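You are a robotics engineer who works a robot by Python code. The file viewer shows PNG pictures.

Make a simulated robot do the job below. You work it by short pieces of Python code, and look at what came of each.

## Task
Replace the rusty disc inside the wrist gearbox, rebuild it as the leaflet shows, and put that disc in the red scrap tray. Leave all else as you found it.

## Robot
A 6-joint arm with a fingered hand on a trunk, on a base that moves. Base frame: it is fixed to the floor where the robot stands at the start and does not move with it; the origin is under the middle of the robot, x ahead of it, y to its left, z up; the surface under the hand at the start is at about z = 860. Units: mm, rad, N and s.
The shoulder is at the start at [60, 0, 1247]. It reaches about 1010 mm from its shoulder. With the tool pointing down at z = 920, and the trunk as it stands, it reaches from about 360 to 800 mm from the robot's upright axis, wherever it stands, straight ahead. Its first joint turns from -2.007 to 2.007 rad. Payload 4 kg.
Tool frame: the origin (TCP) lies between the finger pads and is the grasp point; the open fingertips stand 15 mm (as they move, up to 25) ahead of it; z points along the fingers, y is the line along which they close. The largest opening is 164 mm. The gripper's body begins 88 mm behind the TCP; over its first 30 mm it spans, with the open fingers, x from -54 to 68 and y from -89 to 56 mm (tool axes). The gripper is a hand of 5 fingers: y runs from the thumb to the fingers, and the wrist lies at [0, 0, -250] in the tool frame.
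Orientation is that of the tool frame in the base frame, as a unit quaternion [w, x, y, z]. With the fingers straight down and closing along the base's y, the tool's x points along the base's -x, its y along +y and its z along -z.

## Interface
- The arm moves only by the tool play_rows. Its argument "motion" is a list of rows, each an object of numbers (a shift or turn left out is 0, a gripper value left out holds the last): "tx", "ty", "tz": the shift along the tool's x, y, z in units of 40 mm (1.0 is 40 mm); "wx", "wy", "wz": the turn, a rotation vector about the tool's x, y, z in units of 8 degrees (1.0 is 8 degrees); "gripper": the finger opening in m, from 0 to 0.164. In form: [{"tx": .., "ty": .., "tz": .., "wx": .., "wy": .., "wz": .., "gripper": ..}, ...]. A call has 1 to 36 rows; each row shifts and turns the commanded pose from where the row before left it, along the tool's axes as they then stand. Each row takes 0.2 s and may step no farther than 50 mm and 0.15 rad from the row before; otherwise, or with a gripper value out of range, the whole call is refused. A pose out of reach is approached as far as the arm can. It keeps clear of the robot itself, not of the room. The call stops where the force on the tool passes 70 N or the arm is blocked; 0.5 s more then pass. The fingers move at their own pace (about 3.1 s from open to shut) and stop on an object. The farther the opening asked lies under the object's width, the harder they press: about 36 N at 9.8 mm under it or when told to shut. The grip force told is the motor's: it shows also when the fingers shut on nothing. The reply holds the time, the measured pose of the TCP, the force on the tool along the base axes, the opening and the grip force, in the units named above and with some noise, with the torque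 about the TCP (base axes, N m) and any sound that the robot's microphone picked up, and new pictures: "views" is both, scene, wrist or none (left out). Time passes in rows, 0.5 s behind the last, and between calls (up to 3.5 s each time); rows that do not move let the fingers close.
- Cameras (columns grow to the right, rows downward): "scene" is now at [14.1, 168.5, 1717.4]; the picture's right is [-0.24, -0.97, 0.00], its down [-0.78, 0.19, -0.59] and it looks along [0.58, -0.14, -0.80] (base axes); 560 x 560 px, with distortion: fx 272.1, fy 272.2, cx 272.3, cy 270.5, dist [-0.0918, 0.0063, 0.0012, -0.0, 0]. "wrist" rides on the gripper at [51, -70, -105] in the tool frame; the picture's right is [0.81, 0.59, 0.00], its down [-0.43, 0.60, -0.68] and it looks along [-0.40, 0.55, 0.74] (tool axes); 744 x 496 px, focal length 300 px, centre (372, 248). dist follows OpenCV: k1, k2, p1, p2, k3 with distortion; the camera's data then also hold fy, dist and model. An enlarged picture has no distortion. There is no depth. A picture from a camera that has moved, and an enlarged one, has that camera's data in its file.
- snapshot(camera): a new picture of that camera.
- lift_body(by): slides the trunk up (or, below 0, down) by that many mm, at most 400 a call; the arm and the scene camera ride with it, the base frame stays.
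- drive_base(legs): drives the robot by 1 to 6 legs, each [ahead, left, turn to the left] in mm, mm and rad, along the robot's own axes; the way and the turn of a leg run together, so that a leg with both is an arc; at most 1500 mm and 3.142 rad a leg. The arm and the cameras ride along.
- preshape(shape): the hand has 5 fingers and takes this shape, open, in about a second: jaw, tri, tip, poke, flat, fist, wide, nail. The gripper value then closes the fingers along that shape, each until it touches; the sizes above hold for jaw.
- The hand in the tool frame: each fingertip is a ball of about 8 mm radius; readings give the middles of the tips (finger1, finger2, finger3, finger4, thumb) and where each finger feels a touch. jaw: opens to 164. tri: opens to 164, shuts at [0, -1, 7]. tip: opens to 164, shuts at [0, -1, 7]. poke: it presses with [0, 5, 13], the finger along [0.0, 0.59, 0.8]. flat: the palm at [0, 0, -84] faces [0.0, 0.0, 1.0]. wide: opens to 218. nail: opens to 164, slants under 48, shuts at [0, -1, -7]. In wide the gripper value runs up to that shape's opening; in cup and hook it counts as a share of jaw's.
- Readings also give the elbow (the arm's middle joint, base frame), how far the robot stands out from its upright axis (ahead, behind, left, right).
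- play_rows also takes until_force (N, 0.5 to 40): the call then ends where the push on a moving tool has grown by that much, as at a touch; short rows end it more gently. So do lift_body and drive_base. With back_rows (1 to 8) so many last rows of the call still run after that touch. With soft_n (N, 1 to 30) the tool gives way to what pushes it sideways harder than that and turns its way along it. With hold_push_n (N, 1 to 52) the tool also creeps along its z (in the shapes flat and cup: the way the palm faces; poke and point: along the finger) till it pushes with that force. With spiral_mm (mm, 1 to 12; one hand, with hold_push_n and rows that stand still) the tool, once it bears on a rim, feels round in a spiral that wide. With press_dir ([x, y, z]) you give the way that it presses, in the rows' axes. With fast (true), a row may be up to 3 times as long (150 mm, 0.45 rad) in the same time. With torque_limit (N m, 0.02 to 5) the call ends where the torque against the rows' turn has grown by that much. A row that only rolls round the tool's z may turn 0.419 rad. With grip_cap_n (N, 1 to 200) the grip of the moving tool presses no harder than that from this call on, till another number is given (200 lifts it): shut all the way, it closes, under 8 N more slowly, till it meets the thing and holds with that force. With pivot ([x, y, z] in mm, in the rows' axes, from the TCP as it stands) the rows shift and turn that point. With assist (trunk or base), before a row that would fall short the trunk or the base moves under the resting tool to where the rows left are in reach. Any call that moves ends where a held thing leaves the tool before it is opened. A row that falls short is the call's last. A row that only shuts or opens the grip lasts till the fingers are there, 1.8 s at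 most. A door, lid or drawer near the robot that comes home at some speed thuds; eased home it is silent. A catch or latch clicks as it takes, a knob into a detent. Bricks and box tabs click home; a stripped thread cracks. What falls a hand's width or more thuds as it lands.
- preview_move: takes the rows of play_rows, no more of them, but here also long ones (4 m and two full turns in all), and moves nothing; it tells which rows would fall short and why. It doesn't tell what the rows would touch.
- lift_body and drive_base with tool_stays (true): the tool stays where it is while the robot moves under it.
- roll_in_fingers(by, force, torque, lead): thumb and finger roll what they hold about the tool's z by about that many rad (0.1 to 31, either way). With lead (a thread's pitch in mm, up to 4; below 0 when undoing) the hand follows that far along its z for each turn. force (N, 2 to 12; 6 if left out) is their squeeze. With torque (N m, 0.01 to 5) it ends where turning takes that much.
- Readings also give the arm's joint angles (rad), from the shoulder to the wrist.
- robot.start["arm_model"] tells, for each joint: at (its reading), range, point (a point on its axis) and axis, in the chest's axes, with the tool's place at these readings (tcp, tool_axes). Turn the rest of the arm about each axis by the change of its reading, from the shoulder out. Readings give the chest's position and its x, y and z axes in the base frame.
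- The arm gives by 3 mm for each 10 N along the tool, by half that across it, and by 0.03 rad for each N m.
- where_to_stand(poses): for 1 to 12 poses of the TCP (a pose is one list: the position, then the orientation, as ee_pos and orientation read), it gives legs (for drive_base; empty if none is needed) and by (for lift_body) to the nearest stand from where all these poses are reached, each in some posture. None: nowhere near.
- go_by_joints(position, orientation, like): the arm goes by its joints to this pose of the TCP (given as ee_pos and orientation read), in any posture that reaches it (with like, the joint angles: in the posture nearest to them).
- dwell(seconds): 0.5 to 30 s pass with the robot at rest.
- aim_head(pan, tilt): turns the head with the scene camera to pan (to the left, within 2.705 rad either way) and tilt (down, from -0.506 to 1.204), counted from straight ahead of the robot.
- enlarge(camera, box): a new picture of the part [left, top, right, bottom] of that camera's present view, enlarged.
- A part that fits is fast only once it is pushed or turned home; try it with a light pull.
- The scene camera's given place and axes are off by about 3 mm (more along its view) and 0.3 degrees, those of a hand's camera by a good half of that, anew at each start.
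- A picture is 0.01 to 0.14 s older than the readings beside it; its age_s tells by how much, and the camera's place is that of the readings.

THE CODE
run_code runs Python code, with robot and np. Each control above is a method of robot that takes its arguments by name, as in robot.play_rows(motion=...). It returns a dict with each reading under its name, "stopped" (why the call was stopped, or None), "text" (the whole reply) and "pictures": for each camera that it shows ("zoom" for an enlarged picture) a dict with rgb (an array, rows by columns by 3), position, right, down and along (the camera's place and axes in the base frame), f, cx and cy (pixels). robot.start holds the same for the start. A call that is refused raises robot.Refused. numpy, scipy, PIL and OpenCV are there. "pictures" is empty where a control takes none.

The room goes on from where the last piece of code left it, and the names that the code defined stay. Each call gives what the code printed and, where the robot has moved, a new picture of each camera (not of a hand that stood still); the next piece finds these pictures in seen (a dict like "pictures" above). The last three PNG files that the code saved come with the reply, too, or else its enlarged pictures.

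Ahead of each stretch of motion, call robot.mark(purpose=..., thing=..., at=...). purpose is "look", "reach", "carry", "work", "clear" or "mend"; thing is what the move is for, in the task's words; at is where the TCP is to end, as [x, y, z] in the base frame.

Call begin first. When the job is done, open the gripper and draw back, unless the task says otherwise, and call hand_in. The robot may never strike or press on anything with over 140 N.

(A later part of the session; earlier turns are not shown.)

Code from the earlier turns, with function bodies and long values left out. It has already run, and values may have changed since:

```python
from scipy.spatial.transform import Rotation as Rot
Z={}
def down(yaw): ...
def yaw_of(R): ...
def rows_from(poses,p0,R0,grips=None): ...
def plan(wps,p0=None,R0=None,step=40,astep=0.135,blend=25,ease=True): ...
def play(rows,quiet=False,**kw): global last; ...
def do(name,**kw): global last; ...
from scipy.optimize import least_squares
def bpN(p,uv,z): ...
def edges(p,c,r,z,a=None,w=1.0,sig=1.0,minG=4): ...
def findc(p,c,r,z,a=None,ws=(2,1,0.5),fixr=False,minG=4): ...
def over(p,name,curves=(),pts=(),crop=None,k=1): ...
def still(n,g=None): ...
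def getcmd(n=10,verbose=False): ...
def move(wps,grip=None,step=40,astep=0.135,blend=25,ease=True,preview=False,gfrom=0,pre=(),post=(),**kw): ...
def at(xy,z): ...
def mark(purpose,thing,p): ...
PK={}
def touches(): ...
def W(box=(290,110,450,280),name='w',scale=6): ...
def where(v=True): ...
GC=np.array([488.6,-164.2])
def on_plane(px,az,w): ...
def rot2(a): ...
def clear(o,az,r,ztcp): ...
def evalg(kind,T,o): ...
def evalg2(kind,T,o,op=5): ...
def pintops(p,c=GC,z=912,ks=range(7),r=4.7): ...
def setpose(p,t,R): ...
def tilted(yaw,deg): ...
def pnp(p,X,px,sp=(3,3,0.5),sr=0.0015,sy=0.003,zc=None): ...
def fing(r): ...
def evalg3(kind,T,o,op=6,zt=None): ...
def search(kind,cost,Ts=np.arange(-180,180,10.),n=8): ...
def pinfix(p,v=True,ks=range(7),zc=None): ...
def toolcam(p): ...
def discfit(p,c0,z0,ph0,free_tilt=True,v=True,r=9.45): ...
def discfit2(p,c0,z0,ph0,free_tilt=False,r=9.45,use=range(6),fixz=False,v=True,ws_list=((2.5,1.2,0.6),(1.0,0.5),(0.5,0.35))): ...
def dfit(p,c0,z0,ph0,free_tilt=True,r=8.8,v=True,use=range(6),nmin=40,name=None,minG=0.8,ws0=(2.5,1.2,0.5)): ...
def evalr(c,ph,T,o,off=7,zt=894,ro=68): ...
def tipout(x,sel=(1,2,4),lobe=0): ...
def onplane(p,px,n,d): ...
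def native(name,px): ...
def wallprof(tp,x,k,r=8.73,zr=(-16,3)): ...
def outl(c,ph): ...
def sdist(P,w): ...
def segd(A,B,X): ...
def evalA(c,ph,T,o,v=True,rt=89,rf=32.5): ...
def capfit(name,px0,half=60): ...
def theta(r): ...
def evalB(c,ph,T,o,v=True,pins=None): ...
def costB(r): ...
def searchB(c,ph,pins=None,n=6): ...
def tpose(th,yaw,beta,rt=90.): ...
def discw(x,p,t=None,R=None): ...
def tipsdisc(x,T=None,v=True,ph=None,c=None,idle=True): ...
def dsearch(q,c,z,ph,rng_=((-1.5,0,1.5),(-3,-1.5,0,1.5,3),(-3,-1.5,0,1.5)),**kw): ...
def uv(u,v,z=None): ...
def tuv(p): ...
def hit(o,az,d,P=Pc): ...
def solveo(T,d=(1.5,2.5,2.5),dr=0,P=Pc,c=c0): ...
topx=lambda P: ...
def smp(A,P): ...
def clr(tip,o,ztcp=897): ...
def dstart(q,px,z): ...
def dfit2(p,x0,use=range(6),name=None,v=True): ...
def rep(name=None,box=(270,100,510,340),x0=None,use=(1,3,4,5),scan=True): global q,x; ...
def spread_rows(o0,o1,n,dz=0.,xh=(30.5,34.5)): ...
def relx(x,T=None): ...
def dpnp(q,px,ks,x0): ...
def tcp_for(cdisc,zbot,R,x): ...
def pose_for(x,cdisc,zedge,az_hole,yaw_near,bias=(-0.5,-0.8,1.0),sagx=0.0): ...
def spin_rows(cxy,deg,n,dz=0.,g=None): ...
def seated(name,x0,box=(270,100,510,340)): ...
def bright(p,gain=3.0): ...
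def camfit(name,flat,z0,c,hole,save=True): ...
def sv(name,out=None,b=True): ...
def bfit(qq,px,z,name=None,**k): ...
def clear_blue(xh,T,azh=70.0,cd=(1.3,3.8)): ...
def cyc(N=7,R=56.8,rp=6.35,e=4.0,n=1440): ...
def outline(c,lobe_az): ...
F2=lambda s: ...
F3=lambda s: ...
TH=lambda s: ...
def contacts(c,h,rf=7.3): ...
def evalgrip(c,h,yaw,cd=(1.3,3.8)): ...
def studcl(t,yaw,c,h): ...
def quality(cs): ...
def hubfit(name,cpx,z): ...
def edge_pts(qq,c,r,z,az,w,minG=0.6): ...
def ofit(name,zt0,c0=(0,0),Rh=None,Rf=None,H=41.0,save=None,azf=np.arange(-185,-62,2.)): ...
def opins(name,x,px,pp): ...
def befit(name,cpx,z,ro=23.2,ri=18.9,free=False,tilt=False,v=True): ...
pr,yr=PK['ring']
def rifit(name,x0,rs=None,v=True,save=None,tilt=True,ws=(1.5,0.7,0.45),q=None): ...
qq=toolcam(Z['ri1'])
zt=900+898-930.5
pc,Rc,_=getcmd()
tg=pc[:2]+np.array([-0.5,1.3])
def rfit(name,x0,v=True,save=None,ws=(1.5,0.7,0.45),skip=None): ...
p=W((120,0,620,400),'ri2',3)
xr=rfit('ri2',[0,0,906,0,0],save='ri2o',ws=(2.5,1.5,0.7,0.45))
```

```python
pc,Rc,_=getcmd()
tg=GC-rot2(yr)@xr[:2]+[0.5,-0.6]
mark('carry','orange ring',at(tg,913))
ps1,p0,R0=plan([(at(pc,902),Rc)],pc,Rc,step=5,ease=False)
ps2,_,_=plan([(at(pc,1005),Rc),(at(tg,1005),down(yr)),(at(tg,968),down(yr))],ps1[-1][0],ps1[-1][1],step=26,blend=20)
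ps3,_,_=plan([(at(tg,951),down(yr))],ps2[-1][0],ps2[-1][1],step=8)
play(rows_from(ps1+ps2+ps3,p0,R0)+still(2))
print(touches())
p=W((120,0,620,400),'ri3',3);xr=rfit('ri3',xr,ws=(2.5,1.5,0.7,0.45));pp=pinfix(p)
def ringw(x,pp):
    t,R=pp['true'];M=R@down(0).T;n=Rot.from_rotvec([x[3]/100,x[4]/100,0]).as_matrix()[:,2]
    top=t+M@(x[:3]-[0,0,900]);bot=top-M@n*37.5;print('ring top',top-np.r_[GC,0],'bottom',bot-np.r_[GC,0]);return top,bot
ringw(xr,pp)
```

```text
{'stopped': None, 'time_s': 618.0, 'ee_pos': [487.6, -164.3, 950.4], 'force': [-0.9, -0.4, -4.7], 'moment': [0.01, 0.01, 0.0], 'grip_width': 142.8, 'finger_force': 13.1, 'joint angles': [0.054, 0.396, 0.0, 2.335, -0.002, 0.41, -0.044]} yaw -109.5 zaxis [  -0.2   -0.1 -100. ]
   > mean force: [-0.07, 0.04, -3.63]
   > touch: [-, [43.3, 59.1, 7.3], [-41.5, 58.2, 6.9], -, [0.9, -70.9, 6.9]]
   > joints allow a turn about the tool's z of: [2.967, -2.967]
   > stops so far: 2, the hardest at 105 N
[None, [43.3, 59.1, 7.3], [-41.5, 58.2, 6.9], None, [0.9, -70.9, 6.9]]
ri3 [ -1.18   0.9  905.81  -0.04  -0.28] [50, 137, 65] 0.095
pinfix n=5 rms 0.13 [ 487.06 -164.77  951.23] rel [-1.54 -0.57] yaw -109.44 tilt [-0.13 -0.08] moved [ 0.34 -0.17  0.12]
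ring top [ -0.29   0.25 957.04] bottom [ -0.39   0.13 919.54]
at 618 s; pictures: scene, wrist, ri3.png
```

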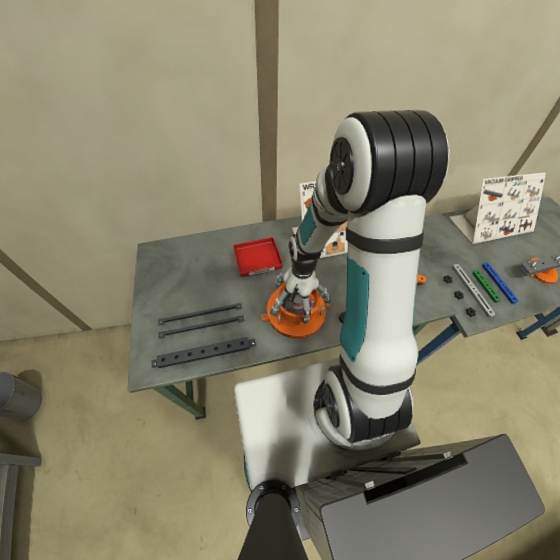

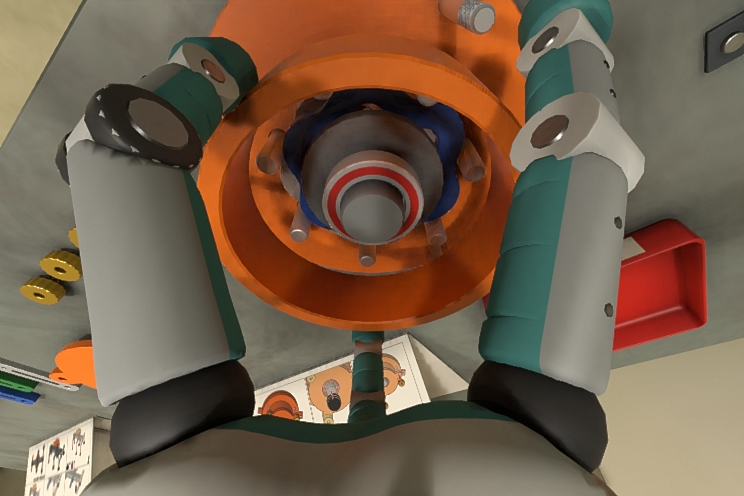

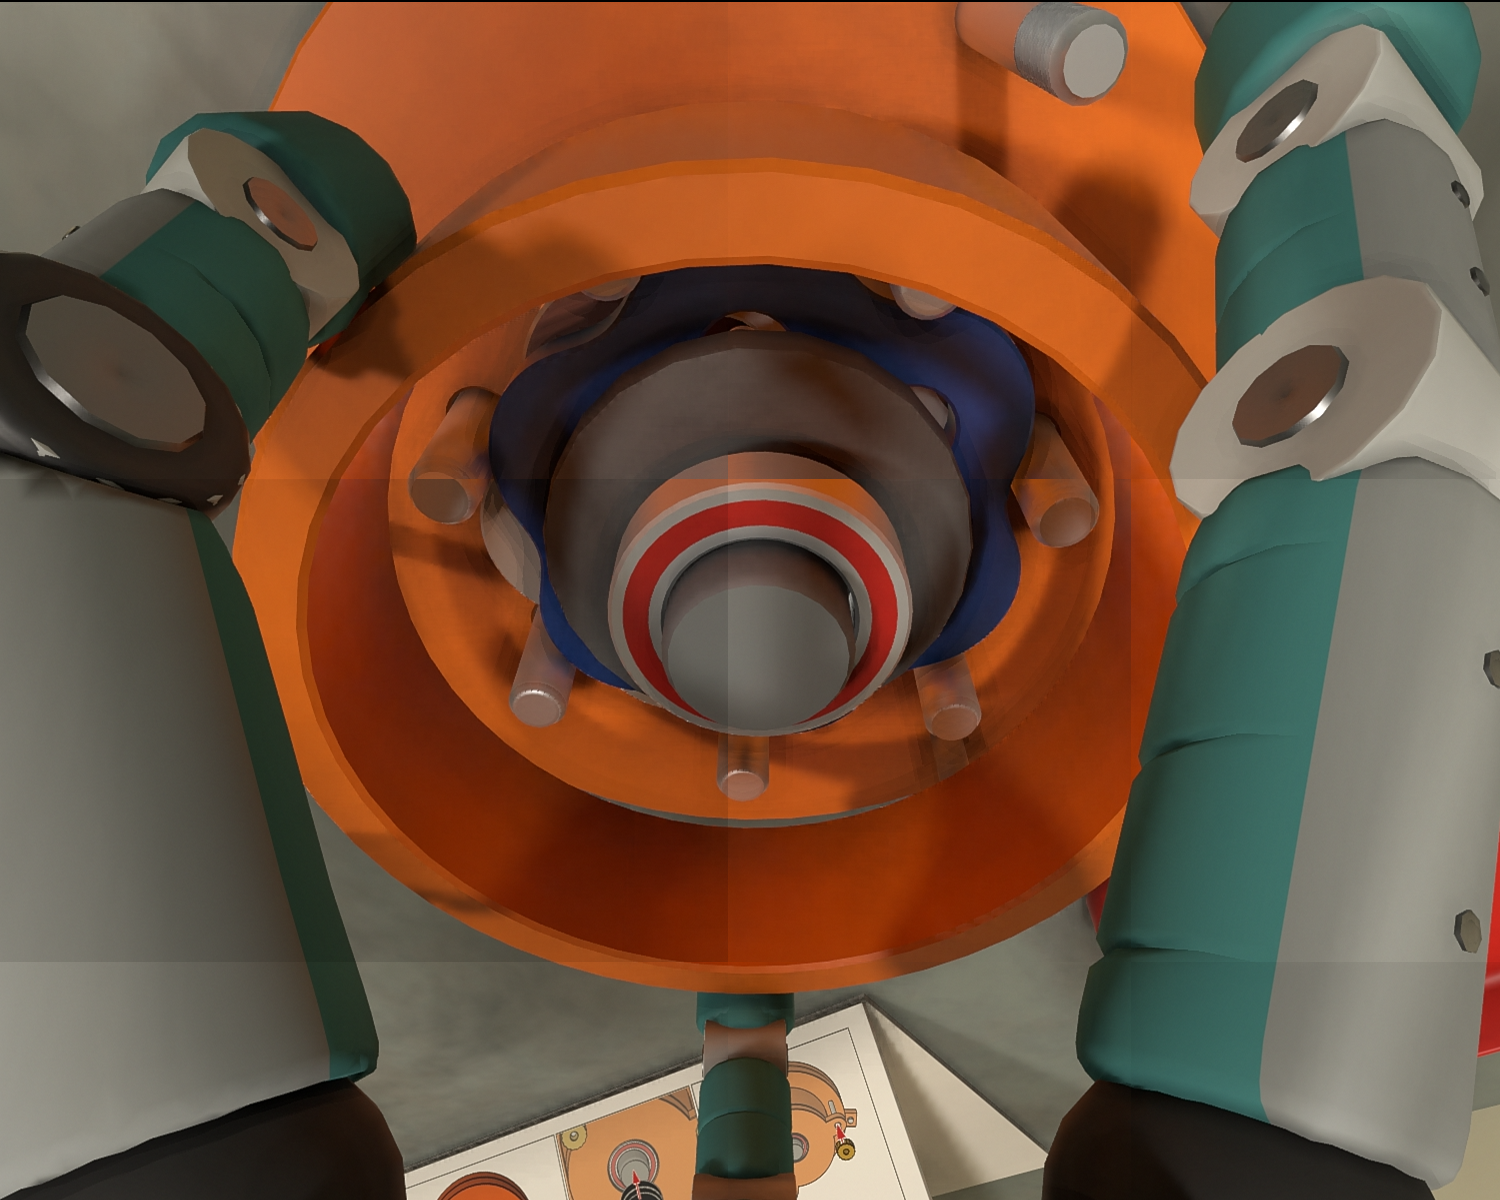

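```python
pc,Rc,_=getcmd()
move([(at(pc[:2]+[0.2,0.0],910),Rc)],step=4.2,until_force=3)
print(touches())
p=W((120,0,620,400),'ri4',3);xr=rfit('ri4',xr,ws=(2.5,1.5,0.7,0.45))
try:
    pp=pinfix(p);ringw(xr,pp)
except Exception as e: print(e);ringw(xr,p)
```

```text
{'stopped': "stopped in row 11: the force on the tool changed by as much as was asked; the commanded pose now lies on the row's line, as far along as the tool got", 'time_s': 620.7, 'ee_pos': [486.5, -164.9, 915.1], 'force': [-0.4, 0.6, -3.2], 'moment': [-0.01, -0.01, -0.02], 'grip_width': 142.7, 'finger_force': 13.3, 'joint angles': [0.054, 0.504, 0.0, 2.318, -0.002, 0.319, -0.044]} yaw -109.5 zaxis [  -0.2   -0.1 -100. ]
   > touch: [-, [42.6, 59.1, 6.5], [-42.1, 57.7, 7.2], -, [1.0, -70.9, 7.3]]
   > joints allow a turn about the tool's z of: [2.967, -2.967]
   > stops so far: 2, the hardest at 105 N
   > stopped in row 11: the force on the tool changed by as much as was asked; the commanded pose now lies on the row's line, as far along as the tool got
[None, [42.6, 59.1, 6.5], [-42.1, 57.7, 7.2], None, [1.0, -70.9, 7.3]]
ri4 [ -1.13   0.84 905.76   0.08  -0.27] [50, 104, 18] 0.078
pinfix n=7 rms 0.13 [ 486.2  -165.13  914.12] rel [-2.4  -0.93] yaw -109.43 tilt [-0.16 -0.09] moved [ 0.42  0.27 -0.84]
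ring top [ -1.22  -0.14 919.87] bottom [ -1.29  -0.27 882.37]
at 621 s; pictures: scene, wrist, ri4.png
```

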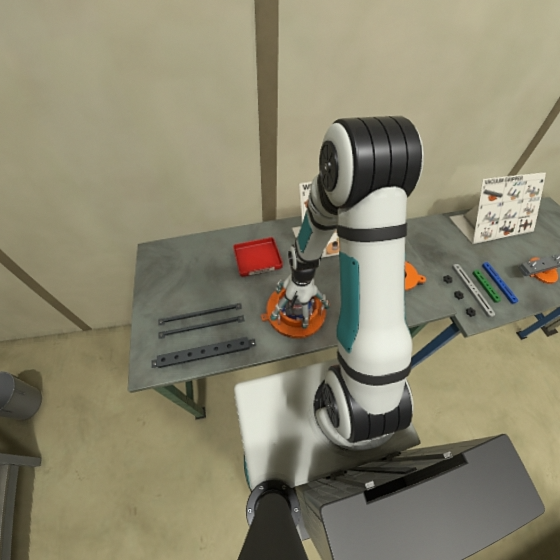

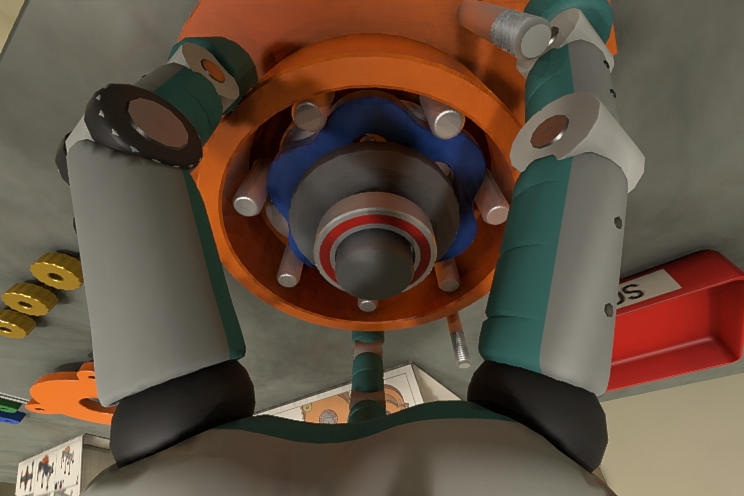

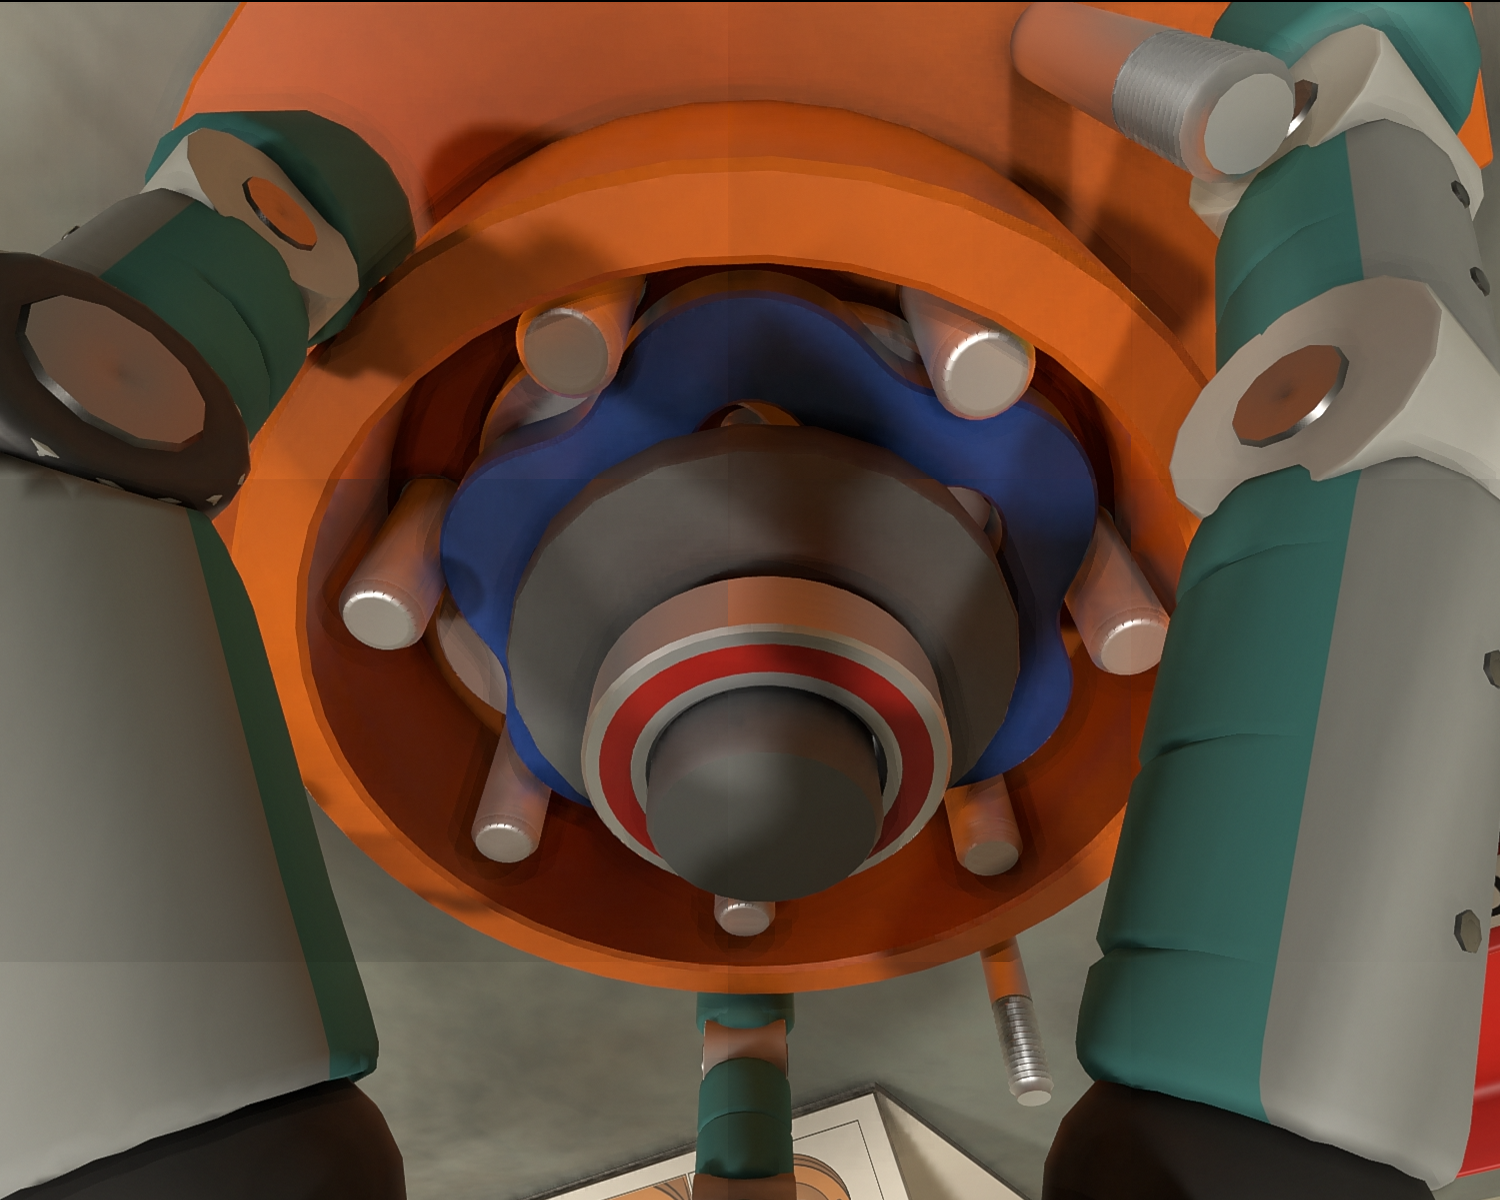

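```python
pc,Rc,_=getcmd()
move([(at(pc[:2]+[1.0,0.2],pc[2]-1.8),Rc)],step=1.5,post=still(2))
p=W((120,0,620,400),'ri5',3);xr=rfit('ri5',xr,ws=(1.5,0.7,0.45));pp=pinfix(p);ringw(xr,pp)
mark('clear','orange ring',at(pc,985))
play([{'gripper':0.164},{}])
print(touches())
p=W((120,0,620,400),'ri6',3);xr=rfit('ri6',xr,ws=(1.5,0.7,0.45));pp=pinfix(p);ringw(xr,pp)
for n in ['c0','c1','c2','c3','c4','d0','d1','d2','d3']:
    if 'true' in Z[n]: print(n,Z[n]['true'][0],Z[n]['true'][0][:2]-GC,yaw_of(Z[n]['true'][1]),Z[n]['rgb'].shape,Z[n].get('t'))
```

```text
{'stopped': None, 'time_s': 621.8, 'ee_pos': [489.1, -165.2, 914.0], 'force': [-3.0, -0.6, 2.0], 'moment': [-0.02, 0.02, 0.03], 'grip_width': 142.7, 'finger_force': 13.0, 'joint angles': [0.052, 0.508, 0.0, 2.313, -0.002, 0.319, -0.042]} yaw -109.5 zaxis [  -0.2   -0.1 -100. ]
   > mean force: [-1.67, -0.29, 2.17]
   > touch: [-, [43.7, 58.4, 7.2], [-41.8, 56.5, 7.3], -, [1.1, -71.6, 7.5]]
   > joints allow a turn about the tool's z of: [2.967, -2.967]
   > stops so far: 2, the hardest at 105 N
ri5 [ -0.93   0.64 906.08   0.15  -0.22] [48, 78, 20] 0.073
pinfix n=7 rms 0.13 [ 487.18 -165.14  913.54] rel [-1.42 -0.94] yaw -109.41 tilt [-0.11 -0.09] moved [-0.38 -0.56  0.76]
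ring top [ -0.49  -0.27 919.62] bottom [ -0.5   -0.4  882.12]
{'stopped': None, 'time_s': 624.5, 'ee_pos': [486.8, -166.3, 915.0], 'force': [-0.5, -0.3, 0.2], 'moment': [0.02, 0.01, 0.04], 'grip_width': 163.7, 'finger_force': 0.2, 'joint angles': [0.052, 0.504, 0.0, 2.316, -0.002, 0.319, -0.044]} yaw -109.5 zaxis [  -0.2   -0.1 -100. ]
   > mean force: [0.17, -0.09, -0.94]
   > joints allow a turn about the tool's z of: [2.967, -2.967]
   > stops so far: 2, the hardest at 105 N
[None, None, None, None, None]
ri6 [ -0.93   0.94 905.3    0.27  -0.16] [49, 81, 14] 0.095
pinfix n=7 rms 0.10 [ 486.47 -164.87  914.4 ] rel [-2.13 -0.67] yaw -109.41 tilt [-0.04 -0.02] moved [-1.15 -1.13  0.04]
ring top [ -0.93  -0.1  919.7 ] bottom [ -0.87  -0.2  882.2 ]
c0 [ 489.35 -166.3   986.04] [ 0.75 -2.1 ] -109.4501598478297 (990, 1110, 3) None
c1 [ 488.55 -163.91  932.97] [-0.05  0.29] -109.45728662670747 (1020, 1320, 3) 246.0
c2 [ 487.97 -163.04  941.97] [-0.63  1.16] -109.62278585034765 (1020, 1320, 3) 247.3
c3 [ 394.73 -587.63  898.4 ] [ -93.87 -423.43] -109.4703033429153 (1020, 1320, 3) 252.5
c4 [ 394.01 -587.49  884.78] [ -94.59 -423.29] -109.4204194601221 (1020, 1320, 3) 256.3
at 625 s; pictures: scene, wrist, ri5.png, ri6.png
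```

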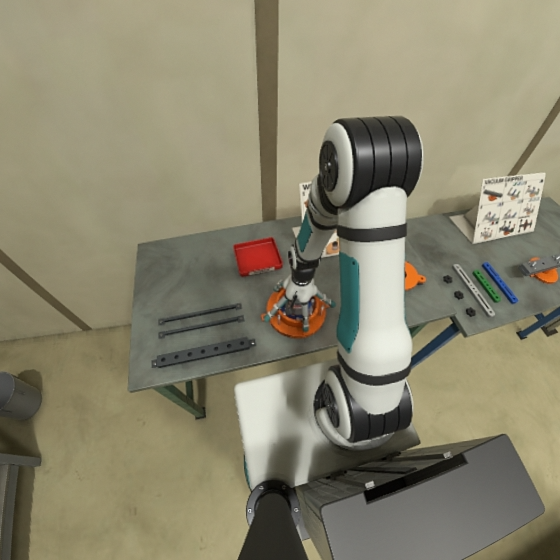

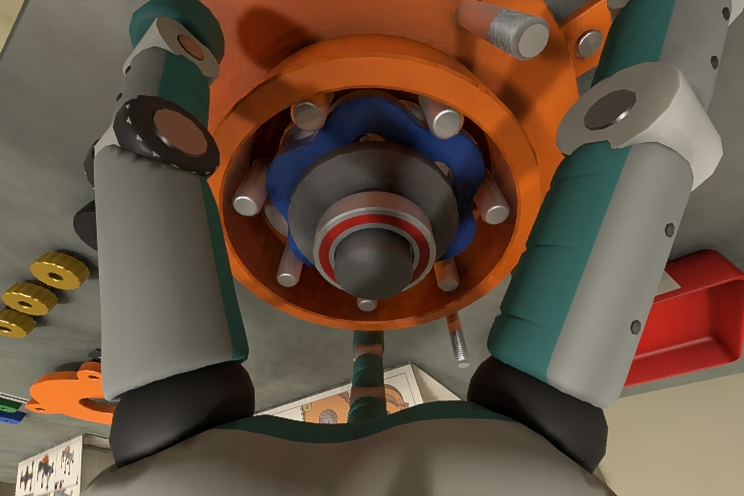

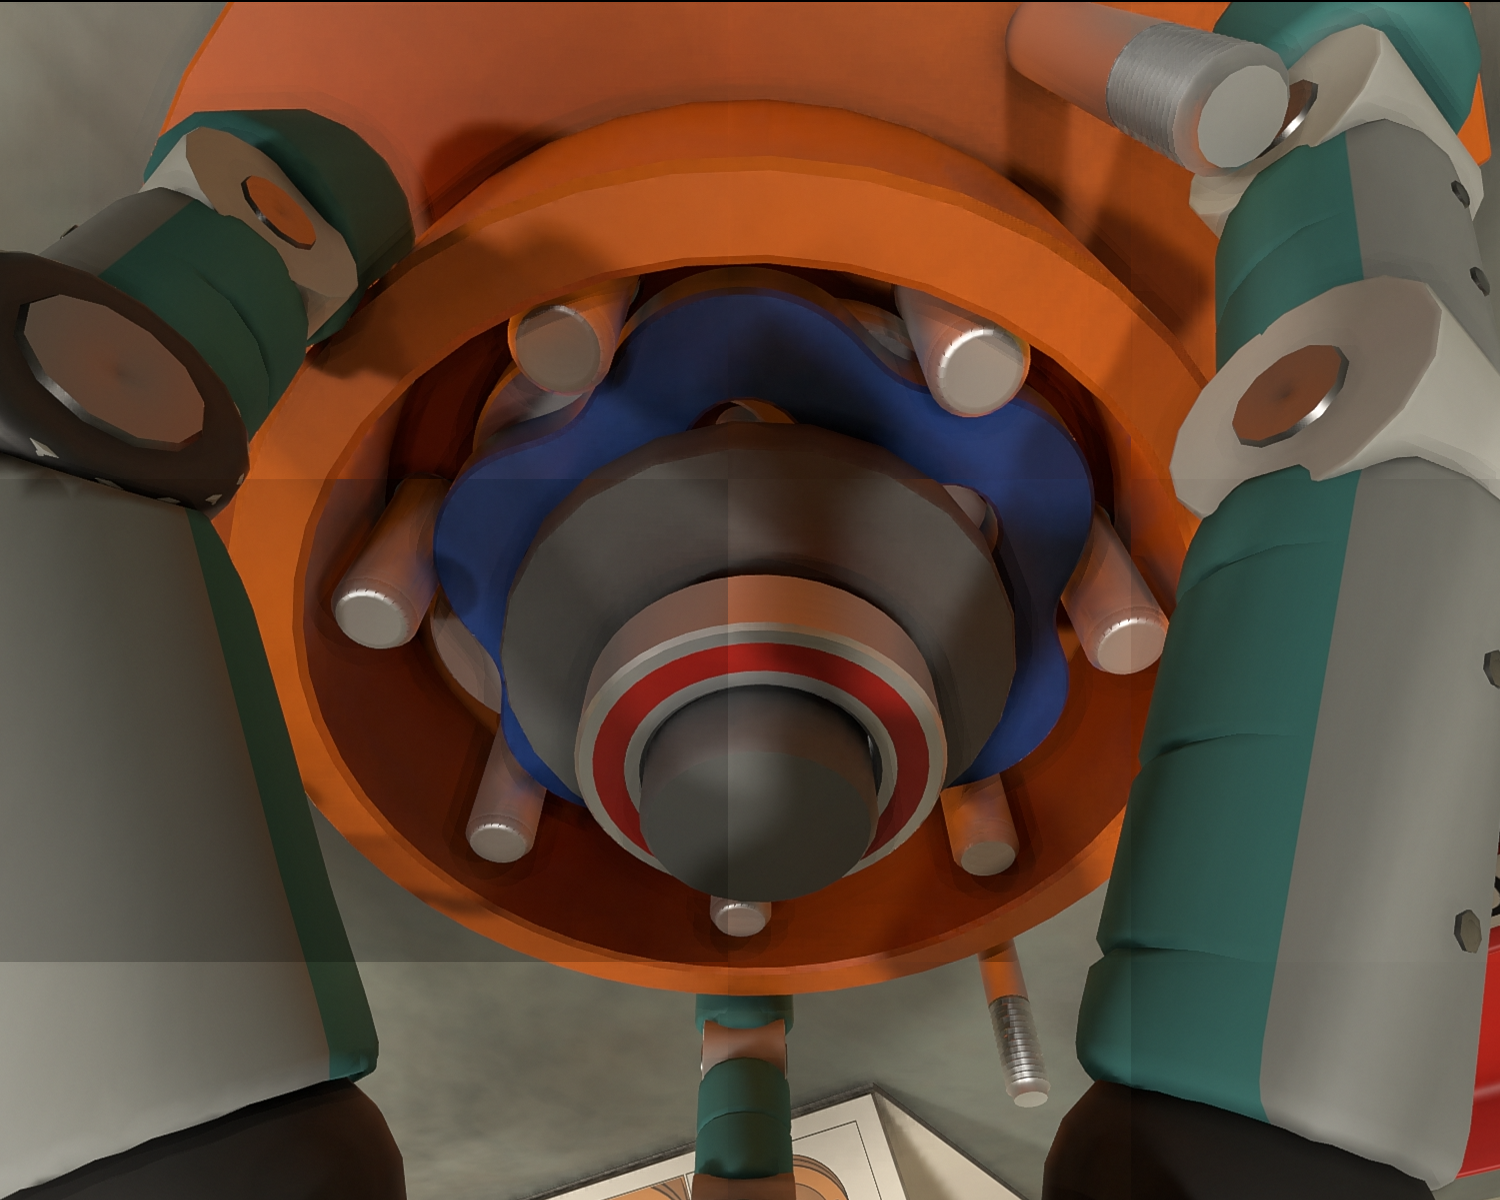

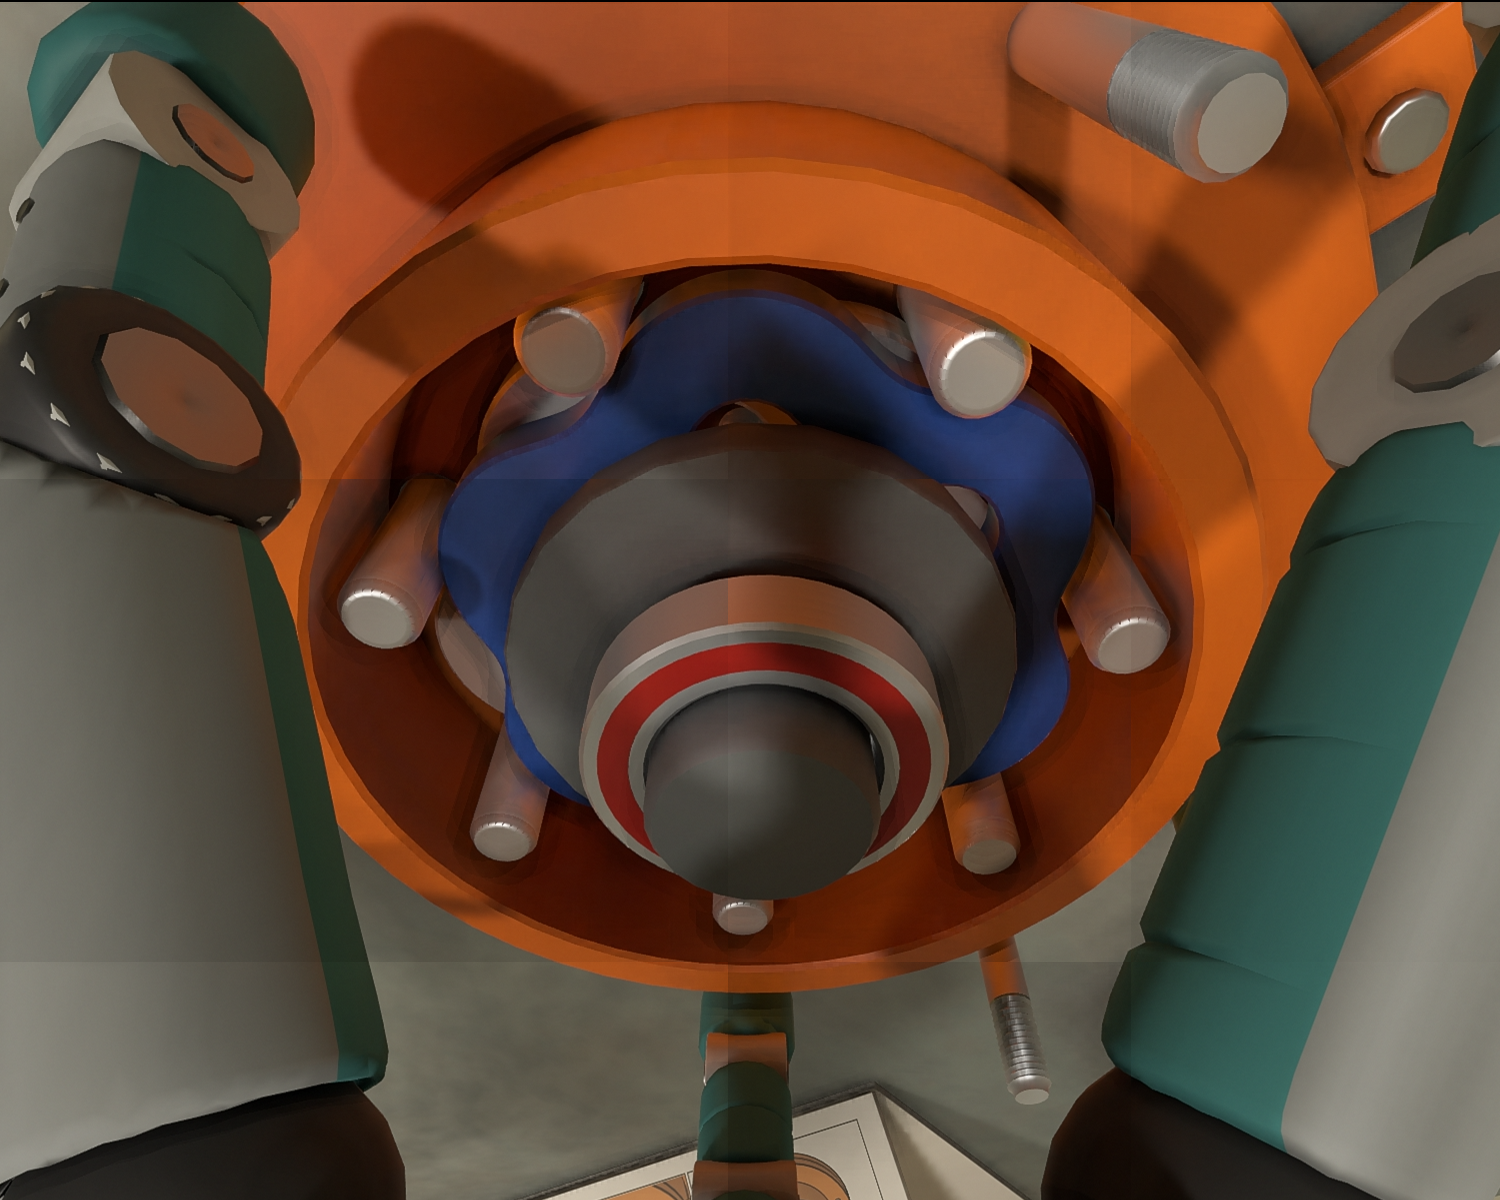

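```python
pc,Rc,_=getcmd()
pcv,ycv=PK['cover']
mark('reach','cover',at(pcv,884))
move([(at(pc,990),Rc),(at(pcv,985),down(ycv)),(at(pcv,920),down(ycv))],step=35,blend=22)
p=W((120,0,620,400),'cv1',3);print(p['true'][0],yaw_of(p['true'][1]))
sv('c1',b=False);sv('c3',b=False)
```

```text
{'stopped': None, 'time_s': 629.0, 'ee_pos': [395.8, -586.4, 921.8], 'force': [-0.2, 0.2, 0.8], 'moment': [0.02, -0.02, -0.03], 'grip_width': 163.7, 'finger_force': 0.1, 'joint angles': [0.817, 0.902, 0.0, 1.466, 0.0, 0.771, -0.808]} yaw -109.5 zaxis [   0.    0. -100.]
   > joints allow a turn about the tool's z of: [3.84, -2.094]
   > stops so far: 2, the hardest at 105 N
[ 395.15 -585.89  920.39] -109.46532470844352
at 629 s; pictures: scene, wrist, cv1.png, c1_v.png, c3_v.png
```

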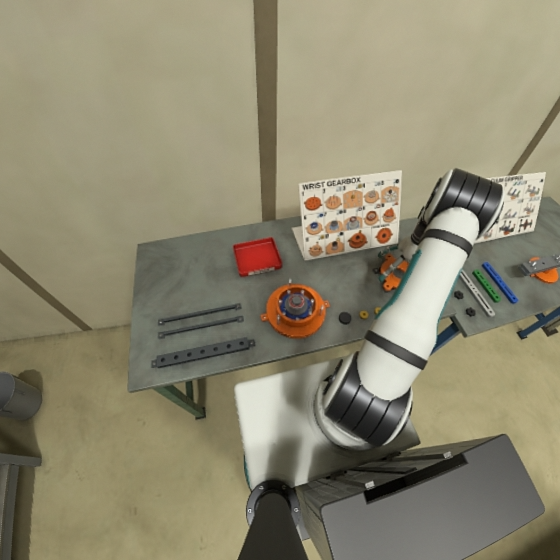

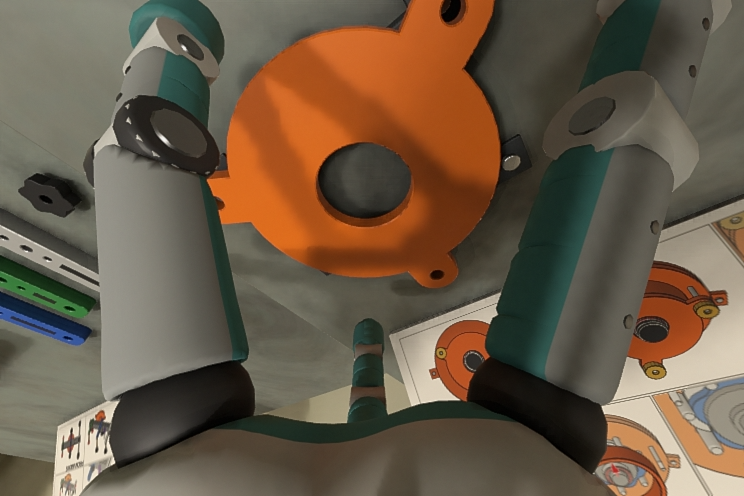

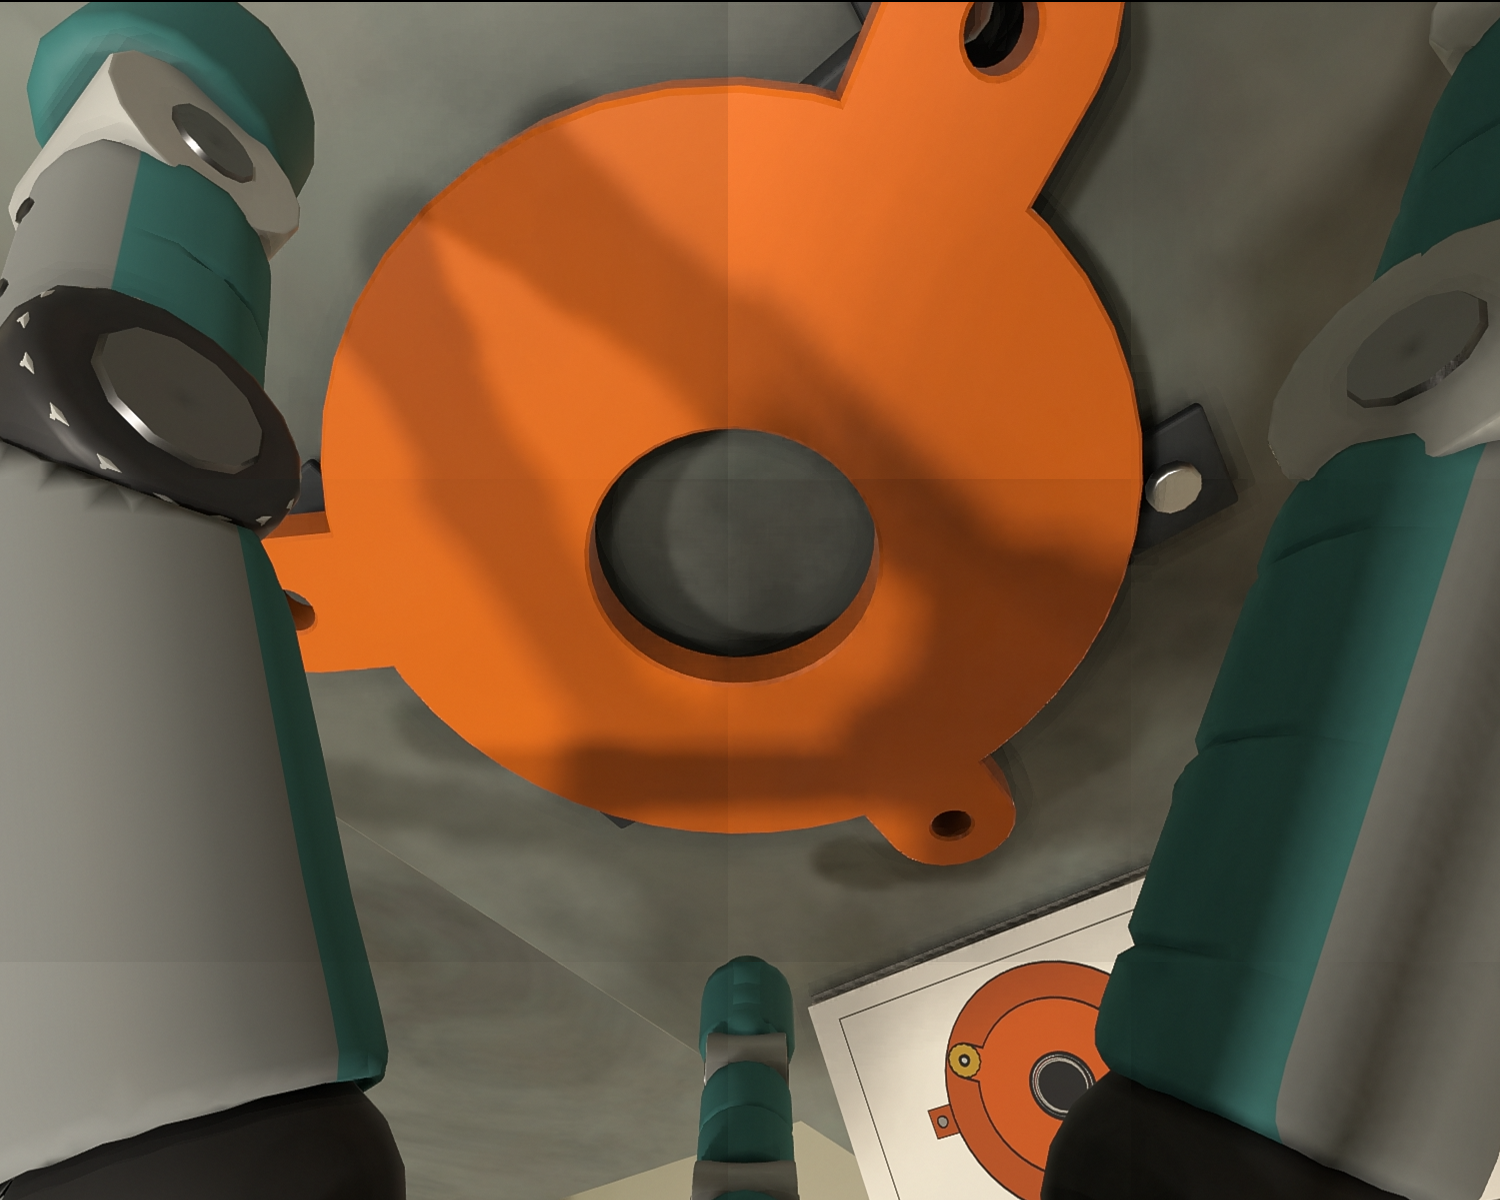

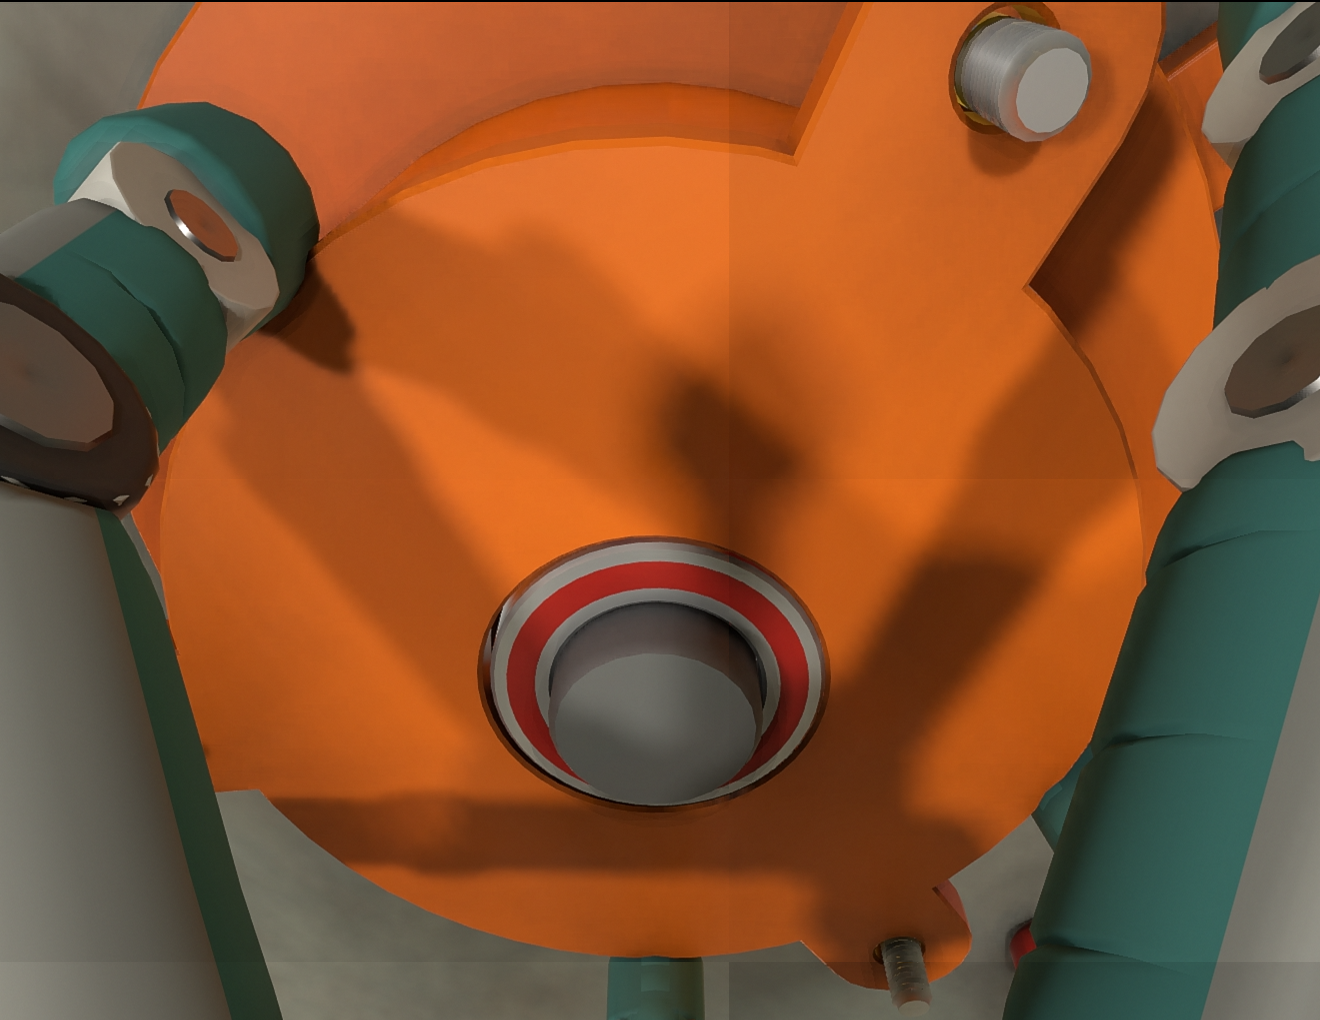

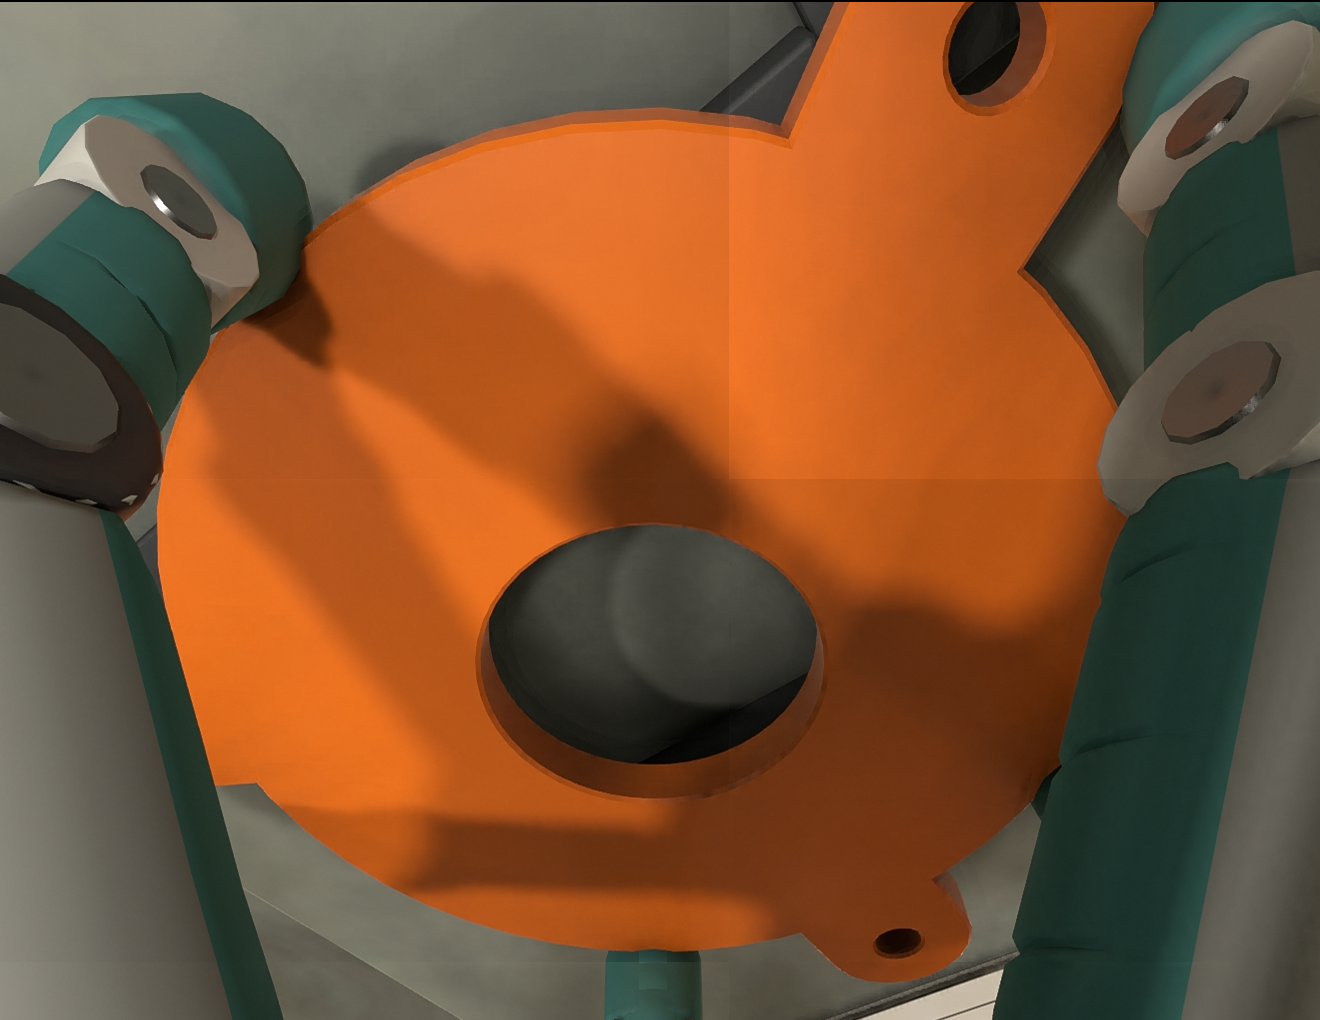

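```python
def cvfit(name,x0,v=True,save=None,ws=(1.5,0.7,0.45),free=False,RR=None):
    qq=toolcam(Z[name]);x=np.array(x0,float);RR=np.array(CVR if RR is None else RR,float)
    # [which radius, ear k or None, dz, azimuths]
    parts=[(0,None,-0.8,np.arange(-185,-65,3.)),(0,None,-9.2,np.arange(0,110,3.)),(1,None,-0.4,np.r_[np.arange(-10,72,2.),np.arange(108,135,2.)]),(2,None,-0.8,np.r_[np.arange(-135,-95,2.),np.arange(-185,-166,2.)]),
           (3,0,-0.8,np.arange(0,360,10.)),(3,1,-0.8,np.arange(0,360,10.))]
    def circ(y,k,dz):
        Rr=Rot.from_rotvec([y[4]/100,y[5]/100,0]).as_matrix()
        o=np.zeros(2) if k is None else rot2(y[3]+120*k)@[85,0]
        return y[:3]+Rr@np.r_[o,dz],Rr[:,2]
    for w in ws:
        E=[]
        for j,k,dz,az in parts:
            c,n=circ(x,k,dz)
            try: E.append(edges(qq,c[:2],RR[j],c[2],az,w,minG=0.8))
            except Exception: E.append(np.zeros((0,2)))
        def f(y):
            out=[]
            for e,(j,k,dz,az) in zip(E,parts):
                if len(e)==0: continue
                c,n=circ(y,k,dz);d=qq['along']+((e[:,0]-qq['cx'])/qq['f'])[:,None]*qq['right']+((e[:,1]-qq['cy'])/qq['f'])[:,None]*qq['down']
                P=qq['position']+d*(((c-qq['position'])@n)/(d@n))[:,None];out.append(np.linalg.norm(P-c,axis=1)-y[6+j])
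            return np.r_[np.concatenate(out),y[4:6]*0.05,(y[6:]-RR)*(0.05 if free else 30)]
        s=least_squares(f,np.r_[x[:6],RR],loss='cauchy',f_scale=0.15);x=s.x[:6]
        if free: RR=s.x[6:]
    if v: print(name,x,RR if free else '',[len(e) for e in E],'%.3f'%np.median(np.abs(s.fun)))
    if save: over(qq,save,pts=E)
    return (x,RR) if free else x
CVR=[26.8,72,72,4.8]
qq=toolcam(Z['cv1']);z0=900+882.5-920.5
print(bpN(qq,np.array([(734,553),(950,824),(1000,25)],float),z0))
c_=bpN(qq,np.array((734,548.)),z0)
xc,CVR2=cvfit('cv1',[c_[0],c_[1],z0,90,0,0],save='t1',ws=(2.5,1.5,0.7,0.45),free=True)
```

```text
[[ -0.78  -4.17 862.  ]
 [  1.72  84.36 862.  ]
 [-73.1  -44.69 862.  ]]
cv1 [ -1.33  -4.1  862.17  88.56   0.35   0.55] [28.19 72.61 69.7   3.55] [12, 17, 17, 30, 10, 15] 0.091
at 629 s; pictures: t1.png
```

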